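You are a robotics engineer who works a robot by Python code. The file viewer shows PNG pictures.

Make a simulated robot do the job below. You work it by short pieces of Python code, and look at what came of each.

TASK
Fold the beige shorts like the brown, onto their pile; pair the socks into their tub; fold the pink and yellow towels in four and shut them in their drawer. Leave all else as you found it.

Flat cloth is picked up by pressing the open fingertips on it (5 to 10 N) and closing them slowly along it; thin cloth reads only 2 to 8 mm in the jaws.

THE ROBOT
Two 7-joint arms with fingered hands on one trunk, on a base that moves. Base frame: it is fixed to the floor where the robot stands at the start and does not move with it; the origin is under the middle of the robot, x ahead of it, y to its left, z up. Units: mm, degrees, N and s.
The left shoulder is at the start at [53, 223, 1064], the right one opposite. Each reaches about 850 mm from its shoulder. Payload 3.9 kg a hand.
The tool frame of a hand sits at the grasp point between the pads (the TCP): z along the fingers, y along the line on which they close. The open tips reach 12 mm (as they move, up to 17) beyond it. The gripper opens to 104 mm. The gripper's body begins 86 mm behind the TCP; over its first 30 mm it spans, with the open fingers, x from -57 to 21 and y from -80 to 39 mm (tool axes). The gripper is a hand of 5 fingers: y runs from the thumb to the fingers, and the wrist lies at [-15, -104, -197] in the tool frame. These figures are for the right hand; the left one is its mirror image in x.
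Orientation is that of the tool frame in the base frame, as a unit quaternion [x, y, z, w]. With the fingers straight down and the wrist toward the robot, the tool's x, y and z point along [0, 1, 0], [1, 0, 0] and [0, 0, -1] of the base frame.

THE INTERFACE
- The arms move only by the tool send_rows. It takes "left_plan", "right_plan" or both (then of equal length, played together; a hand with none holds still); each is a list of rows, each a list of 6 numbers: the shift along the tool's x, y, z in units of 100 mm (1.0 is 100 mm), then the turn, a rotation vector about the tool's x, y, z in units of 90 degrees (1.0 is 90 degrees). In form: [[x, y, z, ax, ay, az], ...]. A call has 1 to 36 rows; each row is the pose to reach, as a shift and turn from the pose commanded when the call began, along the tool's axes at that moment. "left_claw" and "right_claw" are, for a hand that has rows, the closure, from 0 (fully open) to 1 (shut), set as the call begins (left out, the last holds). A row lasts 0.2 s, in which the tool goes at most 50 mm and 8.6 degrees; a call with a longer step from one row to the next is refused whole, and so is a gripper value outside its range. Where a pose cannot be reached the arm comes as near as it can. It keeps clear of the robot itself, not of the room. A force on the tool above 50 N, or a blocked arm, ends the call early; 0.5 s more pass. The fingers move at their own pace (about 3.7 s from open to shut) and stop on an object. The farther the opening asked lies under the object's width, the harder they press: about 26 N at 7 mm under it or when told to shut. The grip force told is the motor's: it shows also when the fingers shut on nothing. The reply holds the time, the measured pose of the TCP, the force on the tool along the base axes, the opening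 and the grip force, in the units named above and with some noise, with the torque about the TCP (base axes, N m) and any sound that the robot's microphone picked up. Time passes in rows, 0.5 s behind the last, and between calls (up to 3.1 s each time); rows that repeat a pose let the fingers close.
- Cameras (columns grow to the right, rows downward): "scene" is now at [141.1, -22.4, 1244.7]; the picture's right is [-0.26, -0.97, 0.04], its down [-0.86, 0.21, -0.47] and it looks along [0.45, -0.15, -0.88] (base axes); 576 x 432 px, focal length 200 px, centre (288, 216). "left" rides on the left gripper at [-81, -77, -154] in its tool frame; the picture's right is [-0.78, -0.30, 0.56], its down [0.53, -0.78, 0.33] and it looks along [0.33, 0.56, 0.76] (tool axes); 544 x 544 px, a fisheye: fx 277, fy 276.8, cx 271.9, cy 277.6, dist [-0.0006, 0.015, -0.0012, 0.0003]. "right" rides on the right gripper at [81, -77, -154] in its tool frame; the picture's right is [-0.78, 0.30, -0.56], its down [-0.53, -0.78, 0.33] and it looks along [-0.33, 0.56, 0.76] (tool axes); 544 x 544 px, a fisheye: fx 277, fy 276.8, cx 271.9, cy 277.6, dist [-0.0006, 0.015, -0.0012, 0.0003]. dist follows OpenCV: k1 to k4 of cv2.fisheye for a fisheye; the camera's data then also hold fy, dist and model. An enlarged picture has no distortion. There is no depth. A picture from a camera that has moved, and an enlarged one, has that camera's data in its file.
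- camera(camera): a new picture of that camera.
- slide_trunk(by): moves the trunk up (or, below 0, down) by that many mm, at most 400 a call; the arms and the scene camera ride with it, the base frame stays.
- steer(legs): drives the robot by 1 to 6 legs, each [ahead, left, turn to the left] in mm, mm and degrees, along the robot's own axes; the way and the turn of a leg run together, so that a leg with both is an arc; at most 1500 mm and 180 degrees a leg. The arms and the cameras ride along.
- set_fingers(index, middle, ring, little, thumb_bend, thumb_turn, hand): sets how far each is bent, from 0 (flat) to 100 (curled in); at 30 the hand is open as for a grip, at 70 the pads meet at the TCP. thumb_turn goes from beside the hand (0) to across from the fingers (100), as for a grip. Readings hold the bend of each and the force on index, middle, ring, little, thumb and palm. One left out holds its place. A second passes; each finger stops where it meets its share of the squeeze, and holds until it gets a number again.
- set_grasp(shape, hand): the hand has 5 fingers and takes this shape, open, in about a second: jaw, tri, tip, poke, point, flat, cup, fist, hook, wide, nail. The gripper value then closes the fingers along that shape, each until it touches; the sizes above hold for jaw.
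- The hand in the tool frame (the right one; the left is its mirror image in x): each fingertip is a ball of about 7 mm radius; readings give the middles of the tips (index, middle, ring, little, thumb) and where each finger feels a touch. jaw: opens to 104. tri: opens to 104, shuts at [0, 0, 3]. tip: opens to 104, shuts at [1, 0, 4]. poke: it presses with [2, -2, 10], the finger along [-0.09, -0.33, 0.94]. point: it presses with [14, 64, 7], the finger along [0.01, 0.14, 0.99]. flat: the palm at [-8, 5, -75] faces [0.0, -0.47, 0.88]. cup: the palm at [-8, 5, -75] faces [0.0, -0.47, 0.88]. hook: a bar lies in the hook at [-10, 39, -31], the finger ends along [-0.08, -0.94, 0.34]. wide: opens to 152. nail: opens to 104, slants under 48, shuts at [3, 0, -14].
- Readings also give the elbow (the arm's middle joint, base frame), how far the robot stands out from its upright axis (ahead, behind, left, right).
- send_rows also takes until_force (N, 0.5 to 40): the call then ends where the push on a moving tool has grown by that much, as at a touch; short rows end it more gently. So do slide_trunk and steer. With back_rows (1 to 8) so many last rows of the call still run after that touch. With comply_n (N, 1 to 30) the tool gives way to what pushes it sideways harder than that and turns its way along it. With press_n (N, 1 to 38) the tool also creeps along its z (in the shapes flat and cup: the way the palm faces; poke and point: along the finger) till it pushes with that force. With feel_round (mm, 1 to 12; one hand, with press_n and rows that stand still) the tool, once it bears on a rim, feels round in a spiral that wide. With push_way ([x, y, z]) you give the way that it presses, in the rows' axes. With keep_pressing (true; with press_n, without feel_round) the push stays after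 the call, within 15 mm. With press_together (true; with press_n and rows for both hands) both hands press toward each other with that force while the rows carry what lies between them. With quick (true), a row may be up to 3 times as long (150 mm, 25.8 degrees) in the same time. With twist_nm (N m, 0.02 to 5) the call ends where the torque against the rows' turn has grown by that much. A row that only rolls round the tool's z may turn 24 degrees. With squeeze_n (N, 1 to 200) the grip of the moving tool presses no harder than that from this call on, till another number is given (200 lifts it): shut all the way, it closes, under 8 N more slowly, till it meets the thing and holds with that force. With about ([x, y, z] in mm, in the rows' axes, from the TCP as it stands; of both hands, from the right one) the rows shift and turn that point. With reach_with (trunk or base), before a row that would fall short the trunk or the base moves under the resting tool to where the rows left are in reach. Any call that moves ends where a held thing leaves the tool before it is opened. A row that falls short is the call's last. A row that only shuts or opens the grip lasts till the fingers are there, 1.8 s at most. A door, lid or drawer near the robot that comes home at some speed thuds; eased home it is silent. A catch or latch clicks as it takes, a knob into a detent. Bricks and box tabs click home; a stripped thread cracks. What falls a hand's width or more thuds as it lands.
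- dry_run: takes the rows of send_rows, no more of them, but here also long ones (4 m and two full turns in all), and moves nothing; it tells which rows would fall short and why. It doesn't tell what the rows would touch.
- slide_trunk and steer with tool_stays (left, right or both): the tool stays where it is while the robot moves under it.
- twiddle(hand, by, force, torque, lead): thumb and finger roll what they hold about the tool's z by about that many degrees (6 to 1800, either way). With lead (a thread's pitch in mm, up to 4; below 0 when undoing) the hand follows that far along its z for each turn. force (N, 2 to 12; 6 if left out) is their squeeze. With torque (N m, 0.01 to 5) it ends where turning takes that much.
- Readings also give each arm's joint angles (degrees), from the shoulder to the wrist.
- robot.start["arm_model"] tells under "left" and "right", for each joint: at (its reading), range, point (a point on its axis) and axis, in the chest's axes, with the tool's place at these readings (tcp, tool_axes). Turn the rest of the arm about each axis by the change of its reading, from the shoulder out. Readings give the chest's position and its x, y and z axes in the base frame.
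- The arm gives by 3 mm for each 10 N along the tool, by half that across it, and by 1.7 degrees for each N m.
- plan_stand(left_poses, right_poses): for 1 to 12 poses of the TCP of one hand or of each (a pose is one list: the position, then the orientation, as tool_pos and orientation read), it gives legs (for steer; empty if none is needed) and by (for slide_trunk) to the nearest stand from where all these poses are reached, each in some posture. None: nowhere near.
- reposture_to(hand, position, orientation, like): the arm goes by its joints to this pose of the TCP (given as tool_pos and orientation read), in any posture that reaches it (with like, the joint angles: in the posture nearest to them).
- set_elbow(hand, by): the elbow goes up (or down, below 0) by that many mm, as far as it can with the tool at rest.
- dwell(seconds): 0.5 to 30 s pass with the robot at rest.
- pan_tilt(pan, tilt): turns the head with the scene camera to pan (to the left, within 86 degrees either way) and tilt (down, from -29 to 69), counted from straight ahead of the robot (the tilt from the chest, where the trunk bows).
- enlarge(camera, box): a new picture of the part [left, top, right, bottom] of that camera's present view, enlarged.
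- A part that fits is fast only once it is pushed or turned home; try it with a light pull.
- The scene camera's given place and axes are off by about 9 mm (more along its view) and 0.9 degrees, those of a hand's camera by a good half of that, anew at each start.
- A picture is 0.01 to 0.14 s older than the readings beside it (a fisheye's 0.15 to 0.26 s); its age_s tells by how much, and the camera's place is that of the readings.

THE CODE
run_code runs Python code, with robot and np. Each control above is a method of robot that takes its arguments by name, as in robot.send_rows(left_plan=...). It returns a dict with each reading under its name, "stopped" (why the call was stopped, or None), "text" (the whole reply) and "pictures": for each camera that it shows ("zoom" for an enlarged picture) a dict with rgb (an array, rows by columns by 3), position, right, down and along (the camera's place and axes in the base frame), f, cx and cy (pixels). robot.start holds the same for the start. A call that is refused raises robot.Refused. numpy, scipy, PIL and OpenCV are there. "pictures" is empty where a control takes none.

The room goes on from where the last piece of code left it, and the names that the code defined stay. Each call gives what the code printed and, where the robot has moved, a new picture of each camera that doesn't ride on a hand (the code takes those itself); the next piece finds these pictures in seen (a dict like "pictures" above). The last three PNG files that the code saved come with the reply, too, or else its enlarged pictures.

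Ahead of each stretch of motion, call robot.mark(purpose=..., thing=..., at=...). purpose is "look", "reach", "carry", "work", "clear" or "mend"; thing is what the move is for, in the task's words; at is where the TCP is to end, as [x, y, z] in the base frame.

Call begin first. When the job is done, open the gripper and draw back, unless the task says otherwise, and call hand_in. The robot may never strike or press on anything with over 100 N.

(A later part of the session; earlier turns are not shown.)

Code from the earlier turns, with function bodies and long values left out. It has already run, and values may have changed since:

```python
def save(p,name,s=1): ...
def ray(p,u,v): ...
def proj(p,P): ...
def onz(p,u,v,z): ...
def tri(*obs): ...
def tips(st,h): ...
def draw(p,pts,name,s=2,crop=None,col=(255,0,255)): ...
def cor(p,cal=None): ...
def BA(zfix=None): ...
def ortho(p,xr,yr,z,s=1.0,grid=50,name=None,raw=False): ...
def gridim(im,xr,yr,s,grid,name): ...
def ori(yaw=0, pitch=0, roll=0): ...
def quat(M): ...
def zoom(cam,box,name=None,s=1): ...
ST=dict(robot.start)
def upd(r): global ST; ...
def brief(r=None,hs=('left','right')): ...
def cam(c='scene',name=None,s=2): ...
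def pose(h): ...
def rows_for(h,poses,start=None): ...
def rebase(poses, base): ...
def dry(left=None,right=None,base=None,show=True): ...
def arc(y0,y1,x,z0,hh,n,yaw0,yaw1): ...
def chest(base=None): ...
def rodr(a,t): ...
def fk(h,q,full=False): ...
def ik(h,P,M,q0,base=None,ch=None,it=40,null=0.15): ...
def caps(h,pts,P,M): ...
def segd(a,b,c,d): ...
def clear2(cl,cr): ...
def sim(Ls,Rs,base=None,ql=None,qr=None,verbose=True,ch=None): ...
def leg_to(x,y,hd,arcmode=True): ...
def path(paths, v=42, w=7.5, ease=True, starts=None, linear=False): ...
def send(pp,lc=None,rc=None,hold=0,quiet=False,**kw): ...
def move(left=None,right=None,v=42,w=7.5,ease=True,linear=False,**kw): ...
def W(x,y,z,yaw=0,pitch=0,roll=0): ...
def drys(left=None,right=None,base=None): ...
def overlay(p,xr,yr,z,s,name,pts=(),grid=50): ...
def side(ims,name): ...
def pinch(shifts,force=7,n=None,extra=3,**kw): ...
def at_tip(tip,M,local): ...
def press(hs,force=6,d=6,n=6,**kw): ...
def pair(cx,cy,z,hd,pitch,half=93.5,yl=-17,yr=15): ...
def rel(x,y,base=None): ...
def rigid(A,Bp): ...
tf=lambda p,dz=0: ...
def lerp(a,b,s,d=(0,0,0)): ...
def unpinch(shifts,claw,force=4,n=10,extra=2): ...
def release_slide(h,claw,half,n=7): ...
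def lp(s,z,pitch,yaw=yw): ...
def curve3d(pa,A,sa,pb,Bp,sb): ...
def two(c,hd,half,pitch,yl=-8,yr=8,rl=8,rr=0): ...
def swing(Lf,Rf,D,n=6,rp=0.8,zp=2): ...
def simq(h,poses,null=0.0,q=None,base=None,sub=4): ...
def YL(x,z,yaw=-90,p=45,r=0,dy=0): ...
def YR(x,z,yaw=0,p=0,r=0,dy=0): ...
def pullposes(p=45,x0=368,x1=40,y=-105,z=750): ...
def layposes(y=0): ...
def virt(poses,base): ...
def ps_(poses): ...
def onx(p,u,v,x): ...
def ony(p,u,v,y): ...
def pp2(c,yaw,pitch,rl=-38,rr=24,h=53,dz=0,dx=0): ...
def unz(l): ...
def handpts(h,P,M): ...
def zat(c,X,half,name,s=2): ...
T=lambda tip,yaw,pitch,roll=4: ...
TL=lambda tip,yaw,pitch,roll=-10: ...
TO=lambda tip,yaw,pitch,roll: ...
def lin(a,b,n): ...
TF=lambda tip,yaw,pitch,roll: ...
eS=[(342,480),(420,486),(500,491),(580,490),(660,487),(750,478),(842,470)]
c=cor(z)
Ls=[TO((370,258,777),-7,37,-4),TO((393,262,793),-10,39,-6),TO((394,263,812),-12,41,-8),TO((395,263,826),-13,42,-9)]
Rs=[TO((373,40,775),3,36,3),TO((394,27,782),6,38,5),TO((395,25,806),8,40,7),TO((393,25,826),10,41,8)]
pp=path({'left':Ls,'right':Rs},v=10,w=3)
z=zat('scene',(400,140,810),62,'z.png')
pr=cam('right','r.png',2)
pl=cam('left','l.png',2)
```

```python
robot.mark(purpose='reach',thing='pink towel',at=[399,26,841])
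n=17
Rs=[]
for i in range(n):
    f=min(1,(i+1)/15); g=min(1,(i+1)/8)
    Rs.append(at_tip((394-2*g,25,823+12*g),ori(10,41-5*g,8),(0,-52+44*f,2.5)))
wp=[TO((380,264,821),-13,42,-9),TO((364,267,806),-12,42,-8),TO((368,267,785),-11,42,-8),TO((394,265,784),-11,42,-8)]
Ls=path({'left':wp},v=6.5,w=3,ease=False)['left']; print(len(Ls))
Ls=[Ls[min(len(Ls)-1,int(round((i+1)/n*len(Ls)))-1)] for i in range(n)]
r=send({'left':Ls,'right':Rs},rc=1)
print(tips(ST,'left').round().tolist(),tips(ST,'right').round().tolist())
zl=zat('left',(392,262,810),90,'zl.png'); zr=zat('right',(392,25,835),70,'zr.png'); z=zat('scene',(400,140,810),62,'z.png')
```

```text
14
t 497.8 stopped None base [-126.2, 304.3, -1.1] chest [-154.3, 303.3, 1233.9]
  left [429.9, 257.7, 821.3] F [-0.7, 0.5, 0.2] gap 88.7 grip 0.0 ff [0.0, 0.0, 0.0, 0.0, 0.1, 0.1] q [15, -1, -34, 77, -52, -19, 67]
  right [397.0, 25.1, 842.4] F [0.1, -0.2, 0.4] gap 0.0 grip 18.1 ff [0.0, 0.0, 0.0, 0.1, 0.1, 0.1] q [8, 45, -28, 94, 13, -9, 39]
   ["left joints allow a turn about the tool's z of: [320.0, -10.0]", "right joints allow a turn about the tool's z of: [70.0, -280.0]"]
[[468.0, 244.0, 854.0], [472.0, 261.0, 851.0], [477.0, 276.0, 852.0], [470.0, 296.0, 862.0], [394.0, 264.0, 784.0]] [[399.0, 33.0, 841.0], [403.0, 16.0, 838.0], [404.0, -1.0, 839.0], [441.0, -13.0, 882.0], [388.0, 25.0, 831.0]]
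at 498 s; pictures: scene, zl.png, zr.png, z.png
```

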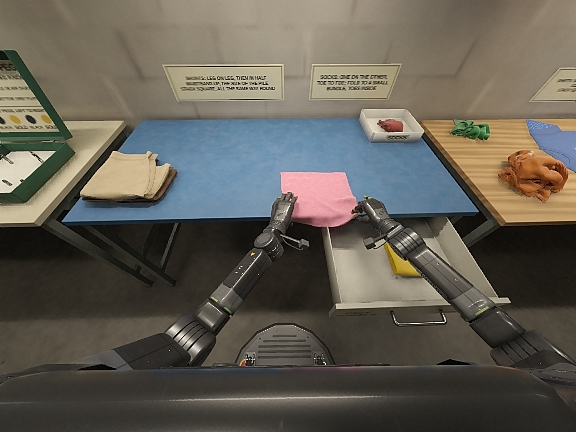

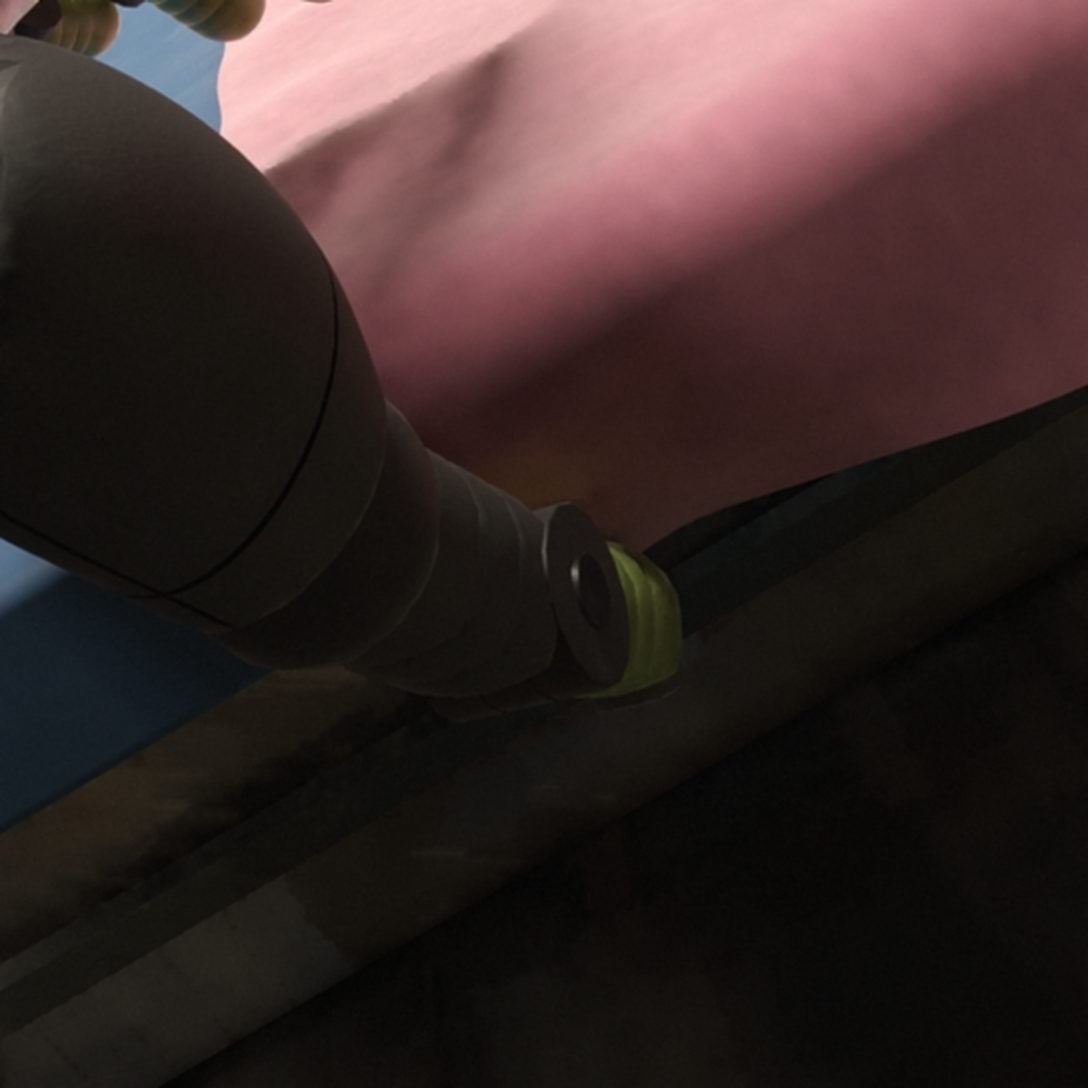

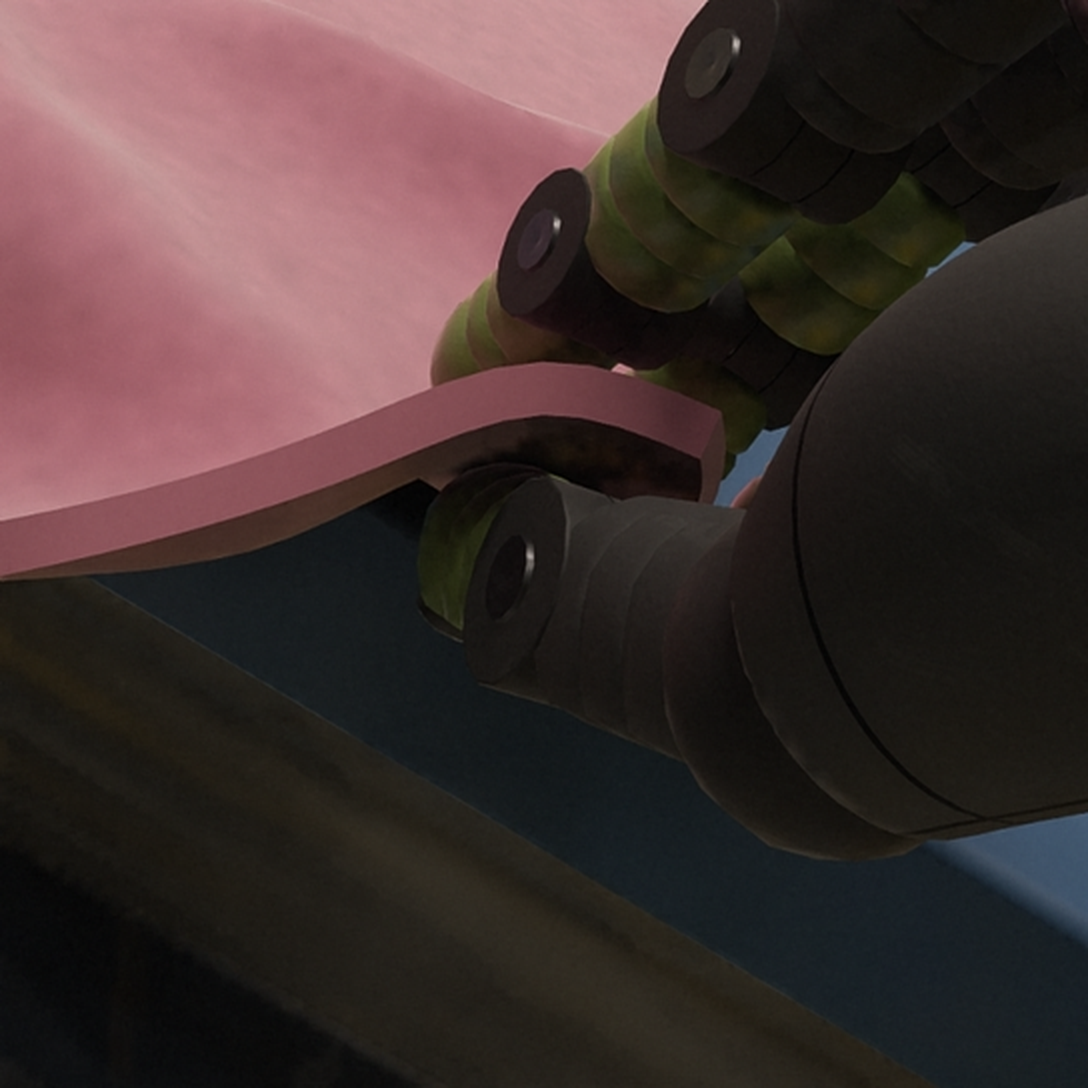

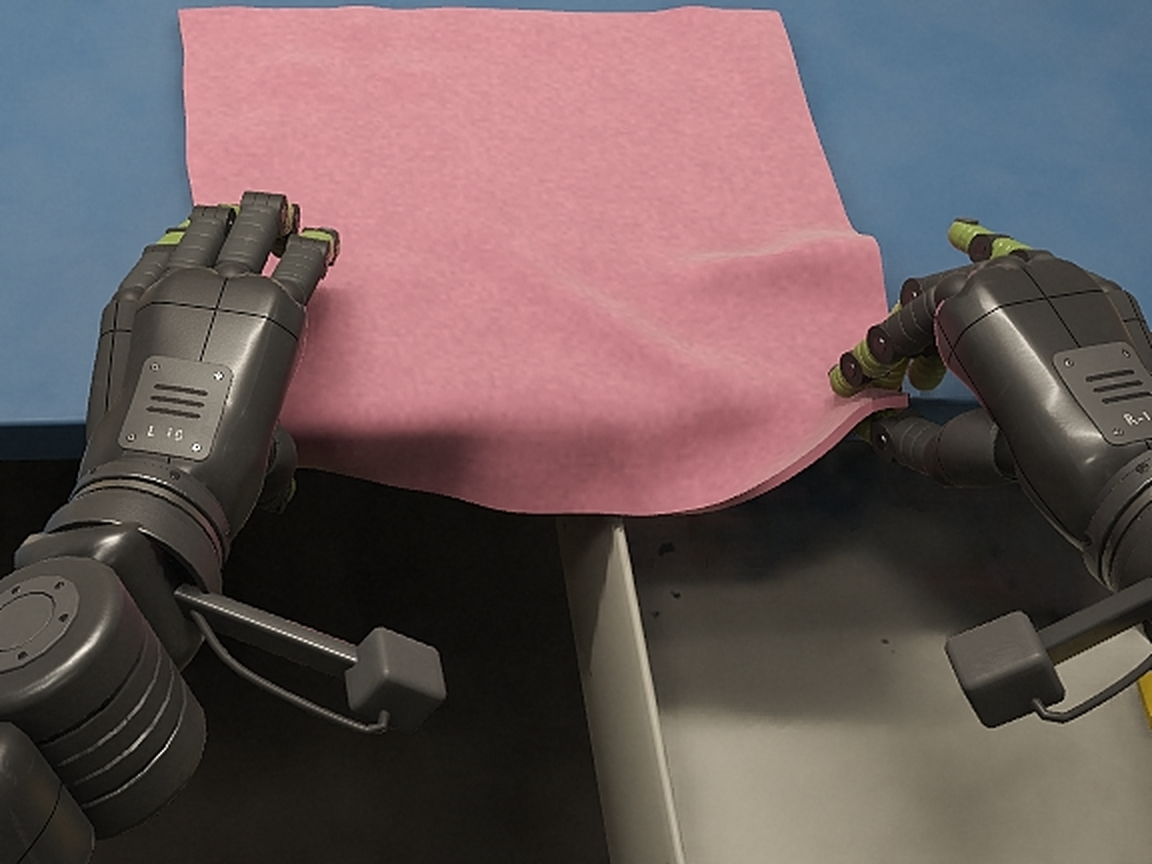

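```python
robot.mark(purpose='mend',thing='pink towel',at=[425,255,805])
Ls=[TF((440,252,848),-9,39,-4),TF((428,250,833),-7,37,-3)]
r=move(left=Ls,v=14,w=4,until_force=3,quiet=True)
l0=pose('left'); pw=(l0[1].T@np.array([0,0,-1.0])).round(2).tolist()
fr=[0,0,0,0,.08,.25,.45,.65,.85,1]
r=send({'left':[(l0[0]+[37*f,0,-2],l0[1]) for f in fr]},press_n=3,push_way=pw)
print(tips(ST,'left').round().tolist())
P,M=pose('left')
r=send({'left':[(P+[1,0,6],M),(P+[3,2,13],M),(P+[5,4,17],M)]})
print(tips(ST,'left').round().tolist())
pl=cam('left','l.png',2); pr=cam('right','r.png',2); z=zat('scene',(400,140,810),62,'z.png')
```

```text
t 503.0 stopped None base [-126.2, 304.3, -1.1] chest [-155.1, 303.3, 1234.4]
  left [420.8, 255.5, 801.9] F [-1.2, 0.6, 3.7] gap 88.6 grip 0.0 ff [0.0, 0.0, 0.1, 0.0, 0.0, 0.0] q [16, -3, -40, 75, -56, -33, 71]
   ["left joints allow a turn about the tool's z of: [220.0, -10.0]"]
[[463.0, 244.0, 831.0], [465.0, 262.0, 829.0], [467.0, 277.0, 831.0], [458.0, 295.0, 844.0], [382.0, 260.0, 767.0]]
t 504.1 stopped None base [-126.2, 304.3, -1.1] chest [-154.4, 303.3, 1234.8]
  left [426.8, 259.6, 816.7] F [-0.6, 0.6, 0.0] gap 88.6 grip 0.1 ff [0.0, 0.1, 0.0, 0.0, 0.1, 0.1] q [19, 0, -43, 77, -50, -37, 69]
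   ["left joints allow a turn about the tool's z of: [230.0, -10.0]"]
[[469.0, 248.0, 845.0], [471.0, 266.0, 844.0], [473.0, 281.0, 846.0], [464.0, 300.0, 858.0], [388.0, 264.0, 782.0]]
at 504 s; pictures: scene, l.png, r.png, z.png
```

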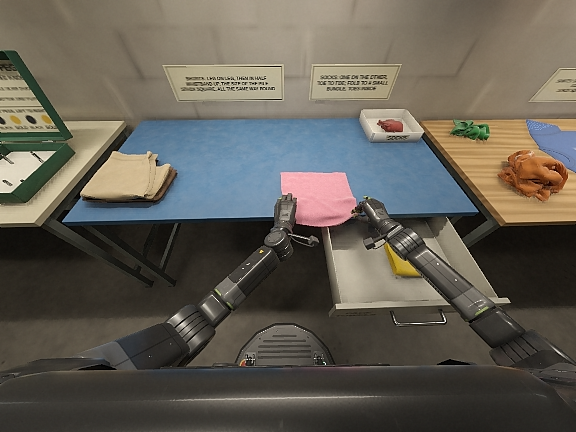

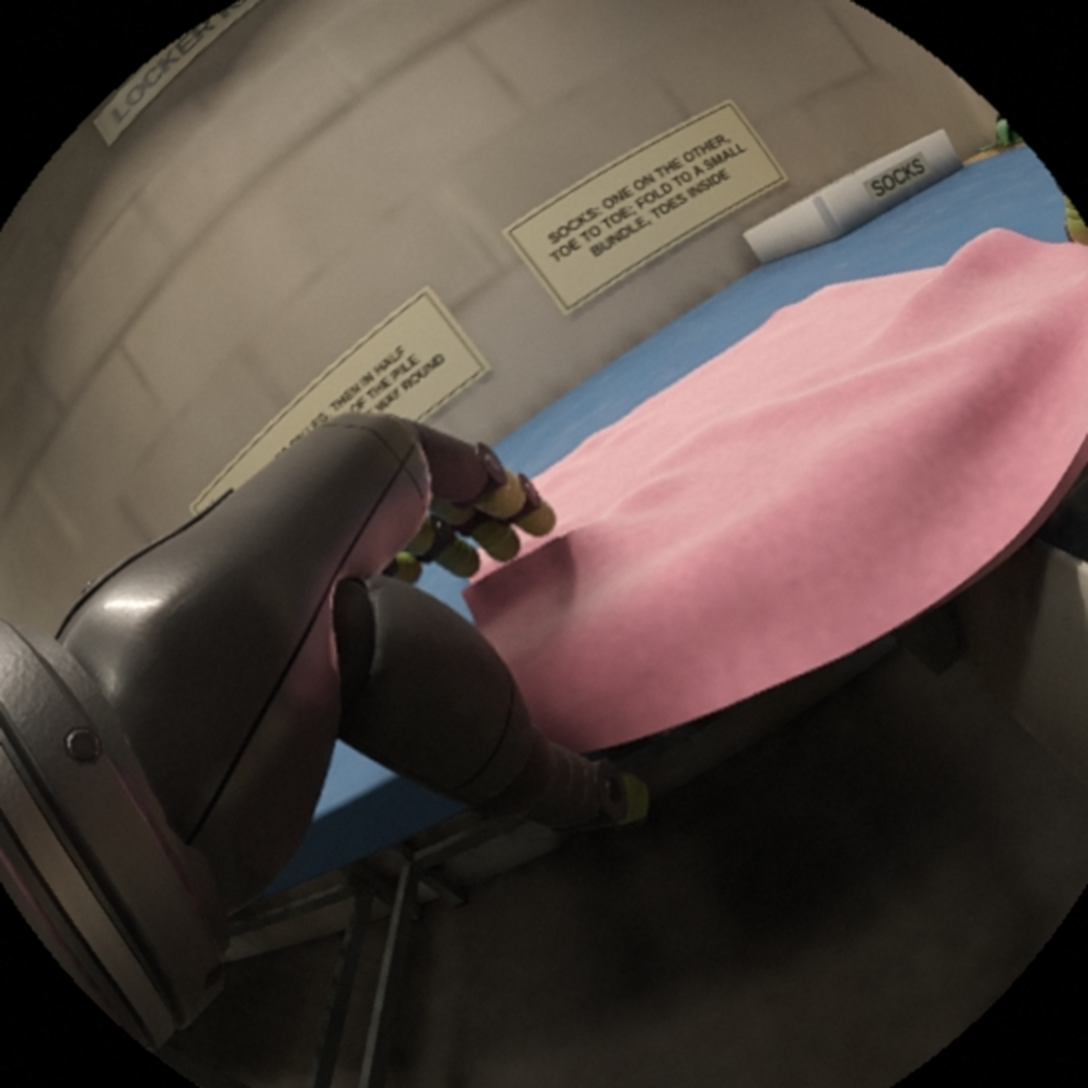

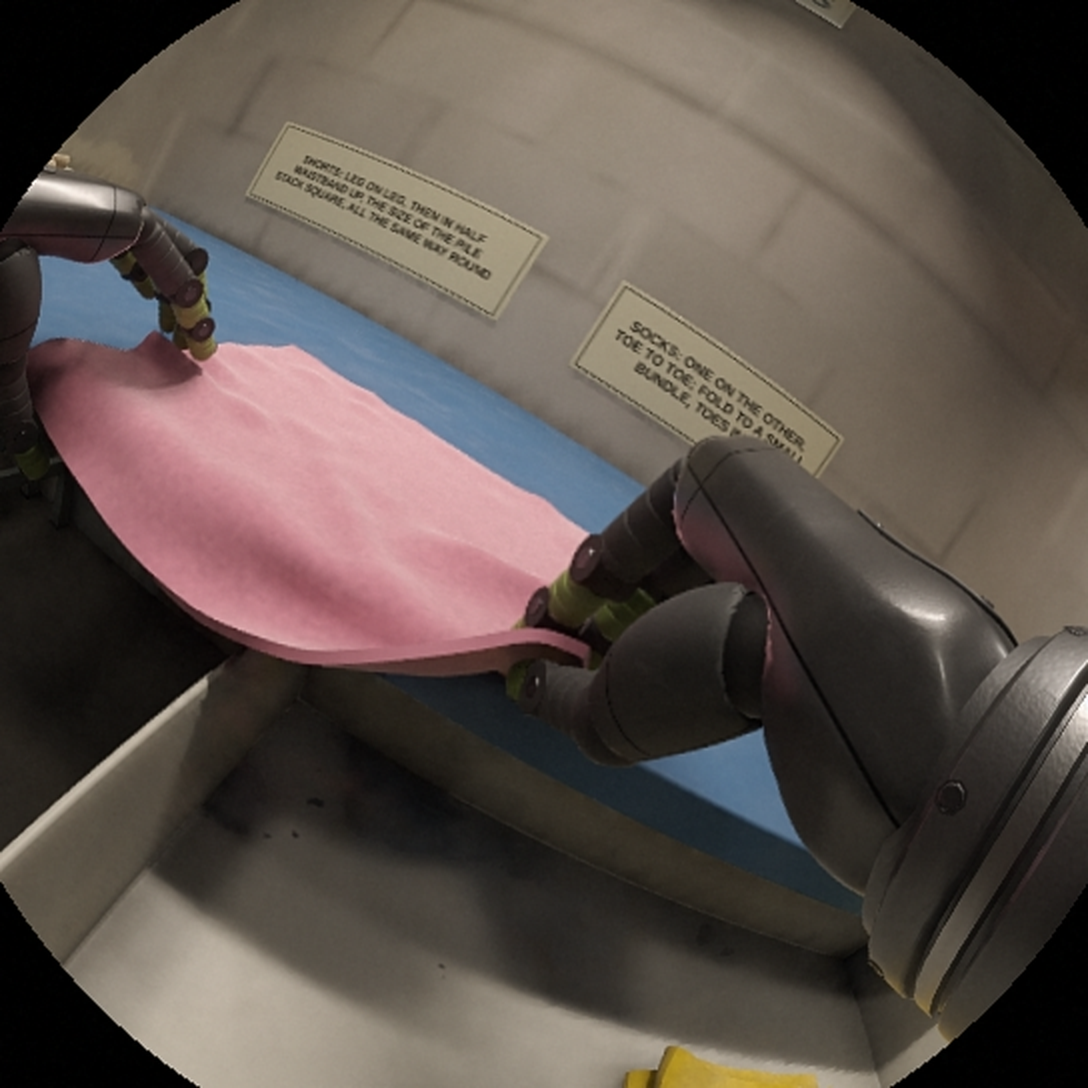

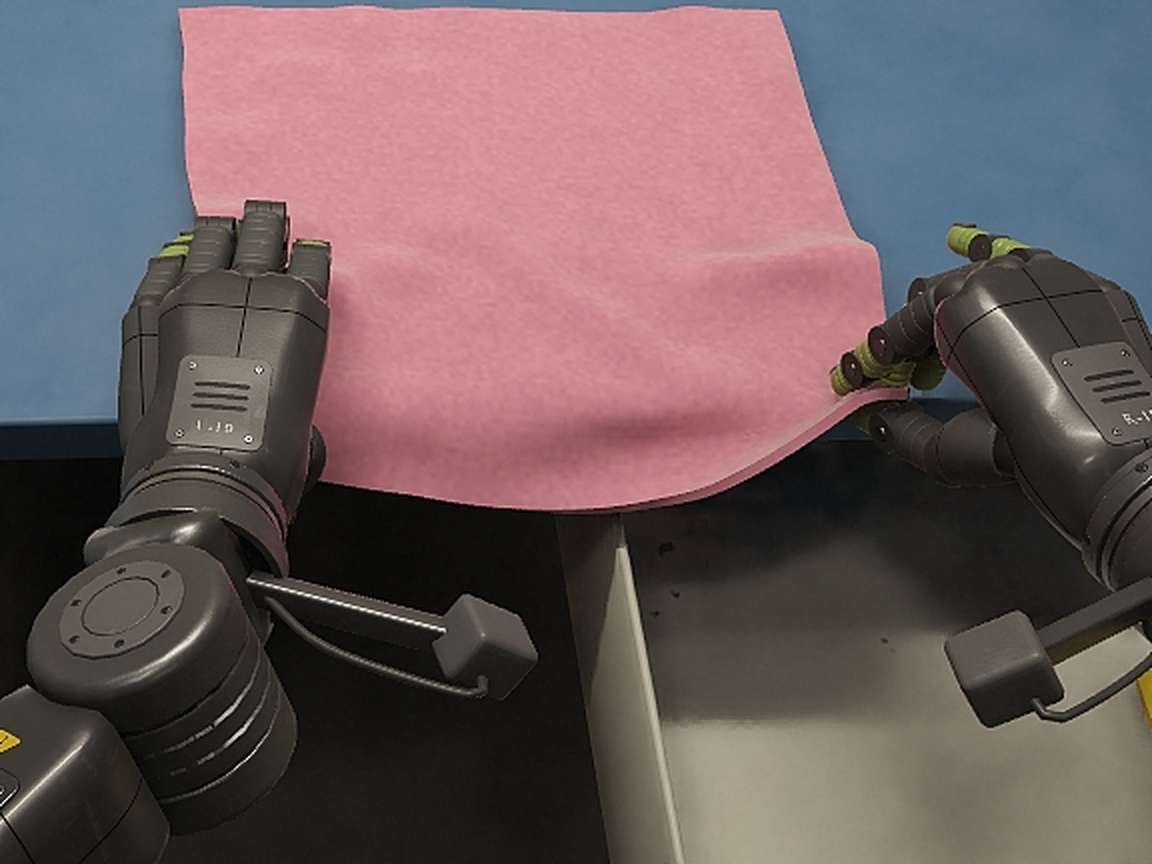

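```python
zl=zat('left',(388,255,800),80,'zl.png'); zr=zoom('right',(0,150,110,270),'zr.png',2)
eS=[(322,481),(400,493),(480,506),(560,511)]
E=curve3d(z,eS,2,pl,[(583,754),(660,733),(740,702),(820,668),(900,626),(980,575),(1040,520)],2)
print(); E=curve3d(pl,[(583,754),(620,744),(660,733),(740,702)],2,pr,[(32,400),(50,440),(80,490),(120,540),(170,595),(230,632)],2)
```

```text
(322, 481) (array([379.8, 247.1, 807.2]), [0.0, 0.0])
(400, 493) (array([376.8, 214.8, 801.5]), [0.1, 0.1])
(480, 506) (array([370.5, 182.1, 800. ]), [0.0, 0.0])
(560, 511) (array([368.8, 148.9, 797.6]), [0.1, 0.1])

(583, 754) (array([374.8, 257. , 814.9]), [0.0, 0.0])
(620, 744) (array([372.6, 247.7, 813.8]), [0.0, 0.0])
(660, 733) (array([370.4, 238.2, 812.5]), [0.0, 0.0])
(740, 702) (array([364.6, 219.3, 813.2]), [0.0, 0.0])
at 504 s; pictures: zl.png, zr.png
```

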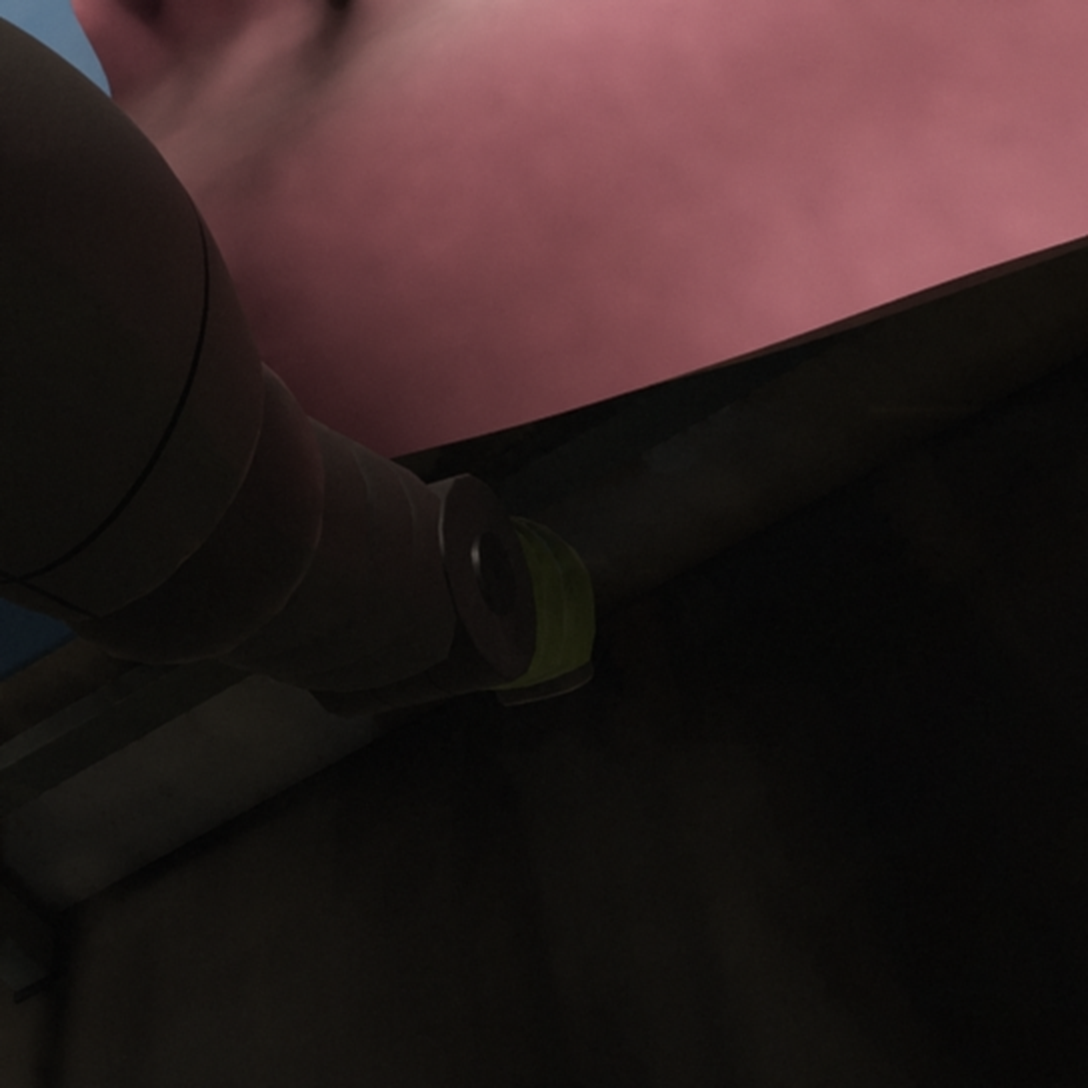

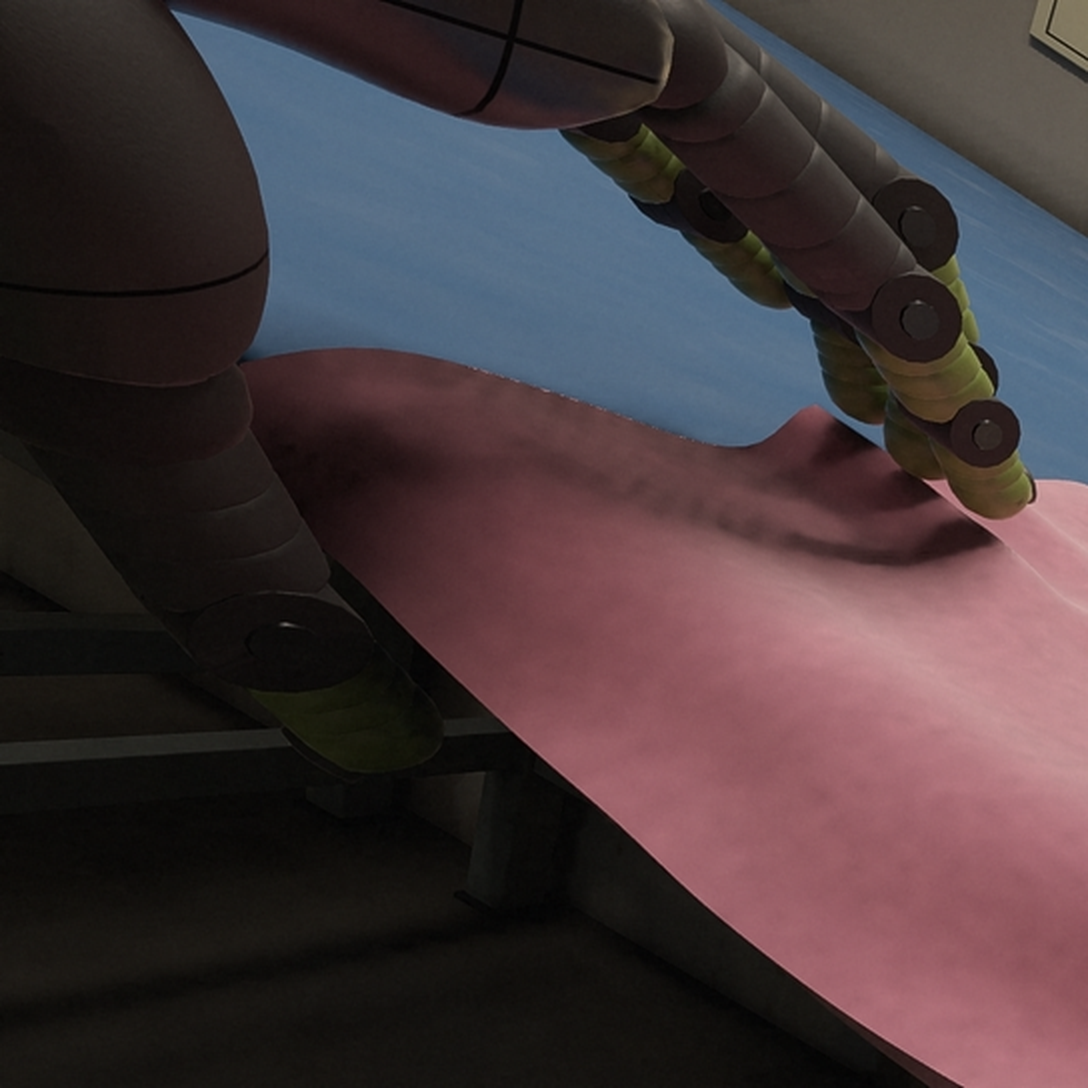

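```python
robot.mark(purpose='reach',thing='pink towel',at=[428,258,862])
Ls=[TO((394,263,783),-10,46,-5),TO((395,263,794),-10,47,-5),TO((392,263,812),-10,47,-6),TO((390,263,826),-10,47,-7)]
pp=path({'left':Ls},v=7,w=3,linear=True)
simq('left',pp['left'][-1:])
r=send(pp,until_force=8)
print(tips(ST,'left').round().tolist())
zl=zat('left',(388,260,828),70,'zl.png'); zr=zoom('right',(0,120,110,240),'zr.png',2)
```

```text
l 0 [16, 4, -42, 84, -58, -28, 77] [-7, 534, 924]
t 507.1 stopped None base [-126.2, 304.3, -1.1] chest [-154.5, 303.6, 1234.8]
  left [422.9, 257.6, 866.0] F [-0.1, 0.5, -0.4] gap 88.6 grip 0.1 ff [0.0, 0.1, 0.1, 0.0, 0.0, 0.0] q [16, 4, -43, 84, -57, -29, 76]
   ["left joints allow a turn about the tool's z of: [320.0, -20.0]"]
[[458.0, 245.0, 902.0], [462.0, 262.0, 900.0], [466.0, 277.0, 901.0], [457.0, 297.0, 911.0], [390.0, 262.0, 826.0]]
at 507 s; pictures: scene, zl.png, zr.png
```

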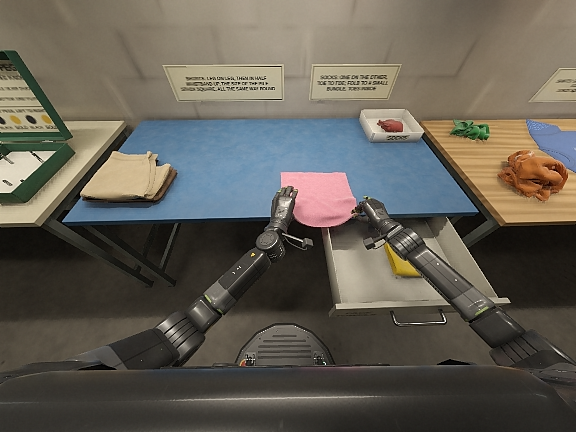

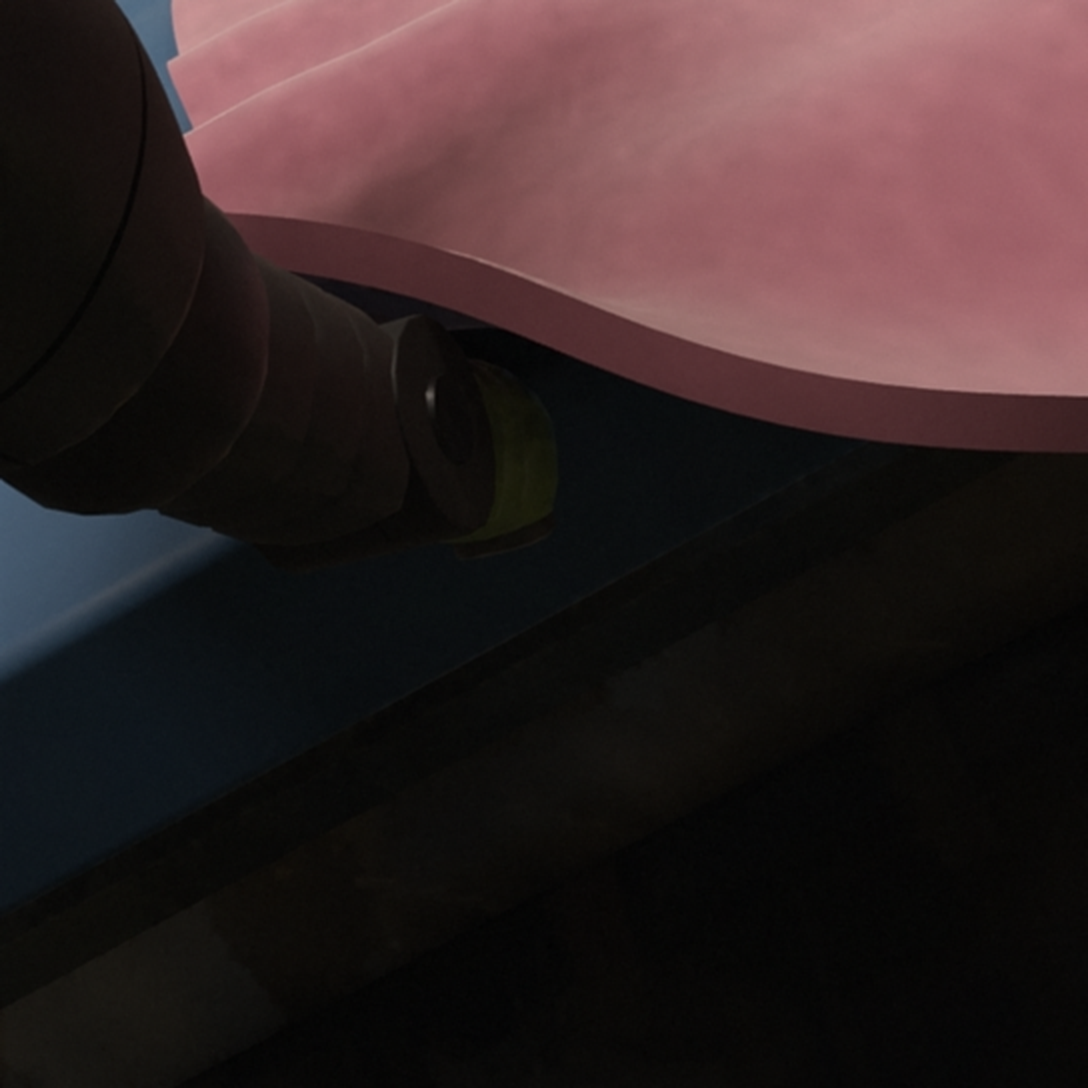

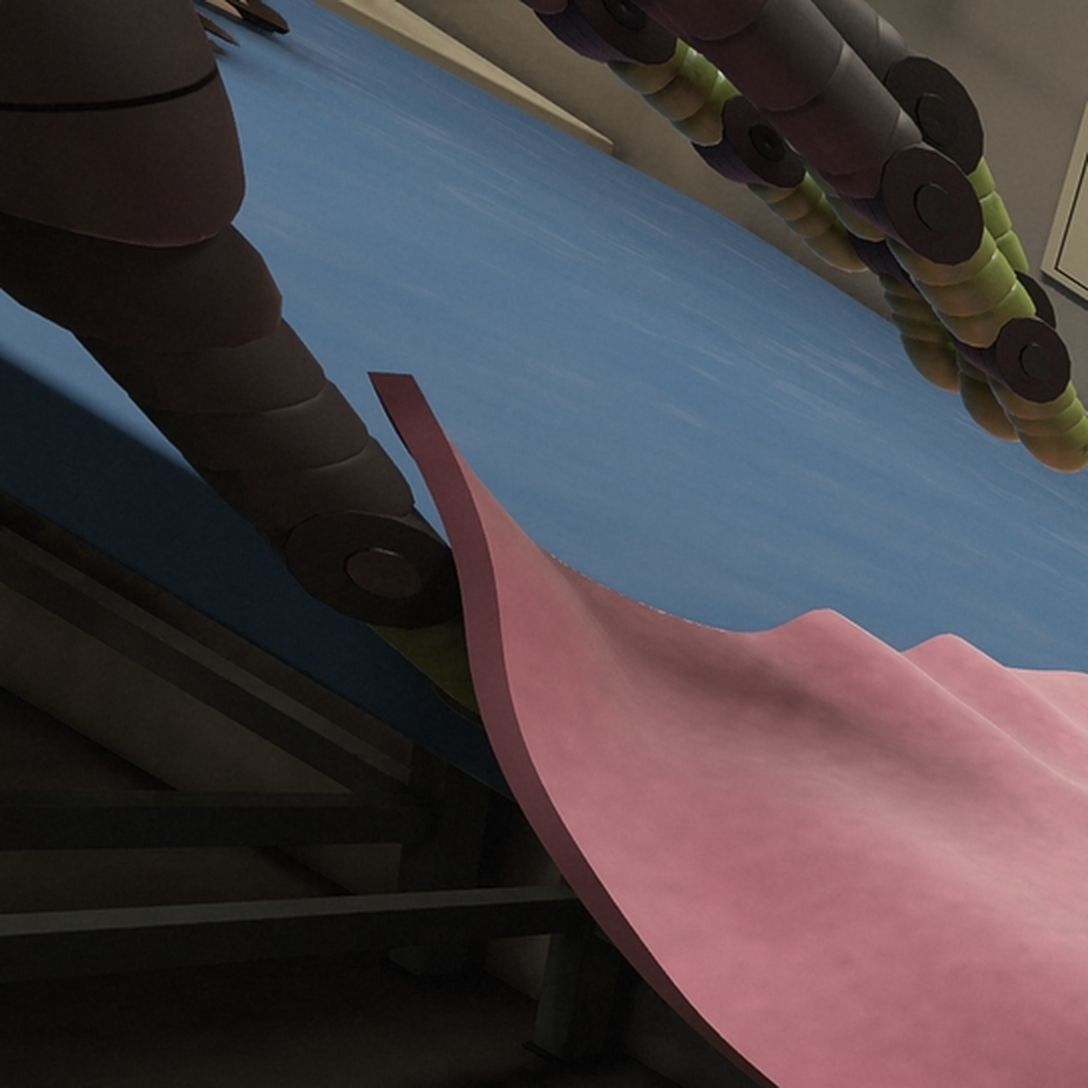

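```python
for x in(368,374,380): print(onx(cor(zr),390/2,373/2,x).round())
n=17; Ls=[]
for i in range(n):
    f=min(1,(i+1)/15); g=min(1,(i+1)/8)
    Ls.append(at_tip((390+1*g,263+1*g,826+9*g),ori(-10,47-5*g,-7),(0,-52+44*f,2.5)))
r=send({'left':Ls},lc=1)
print(tips(ST,'left').round().tolist())
zl=zat('left',(392,262,838),70,'zl.png'); zr=zoom('right',(0,120,110,240),'zr.png',2); z=zat('scene',(400,140,830),62,'z.png')
```

```text
[368. 252. 868.]
[374. 261. 866.]
[380. 269. 863.]
t 511.0 stopped None base [-126.2, 304.3, -1.1] chest [-154.6, 303.5, 1234.8]
  left [395.8, 263.2, 842.1] F [-0.4, 0.8, 0.1] gap 0.0 grip 25.8 ff [0.0, 0.0, 0.1, 0.0, 0.1, 0.0] q [14, 6, -44, 88, -50, -32, 72]
   ['left_mean force: [-0.4, 0.58, 0.06]', 'right_mean force: [0.13, -0.2, 0.3]', "left joints allow a turn about the tool's z of: [320.0, -30.0]"]
[[398.0, 257.0, 841.0], [404.0, 272.0, 841.0], [403.0, 290.0, 839.0], [401.0, 306.0, 849.0], [390.0, 264.0, 832.0]]
at 511 s; pictures: scene, zl.png, zr.png, z.png
```

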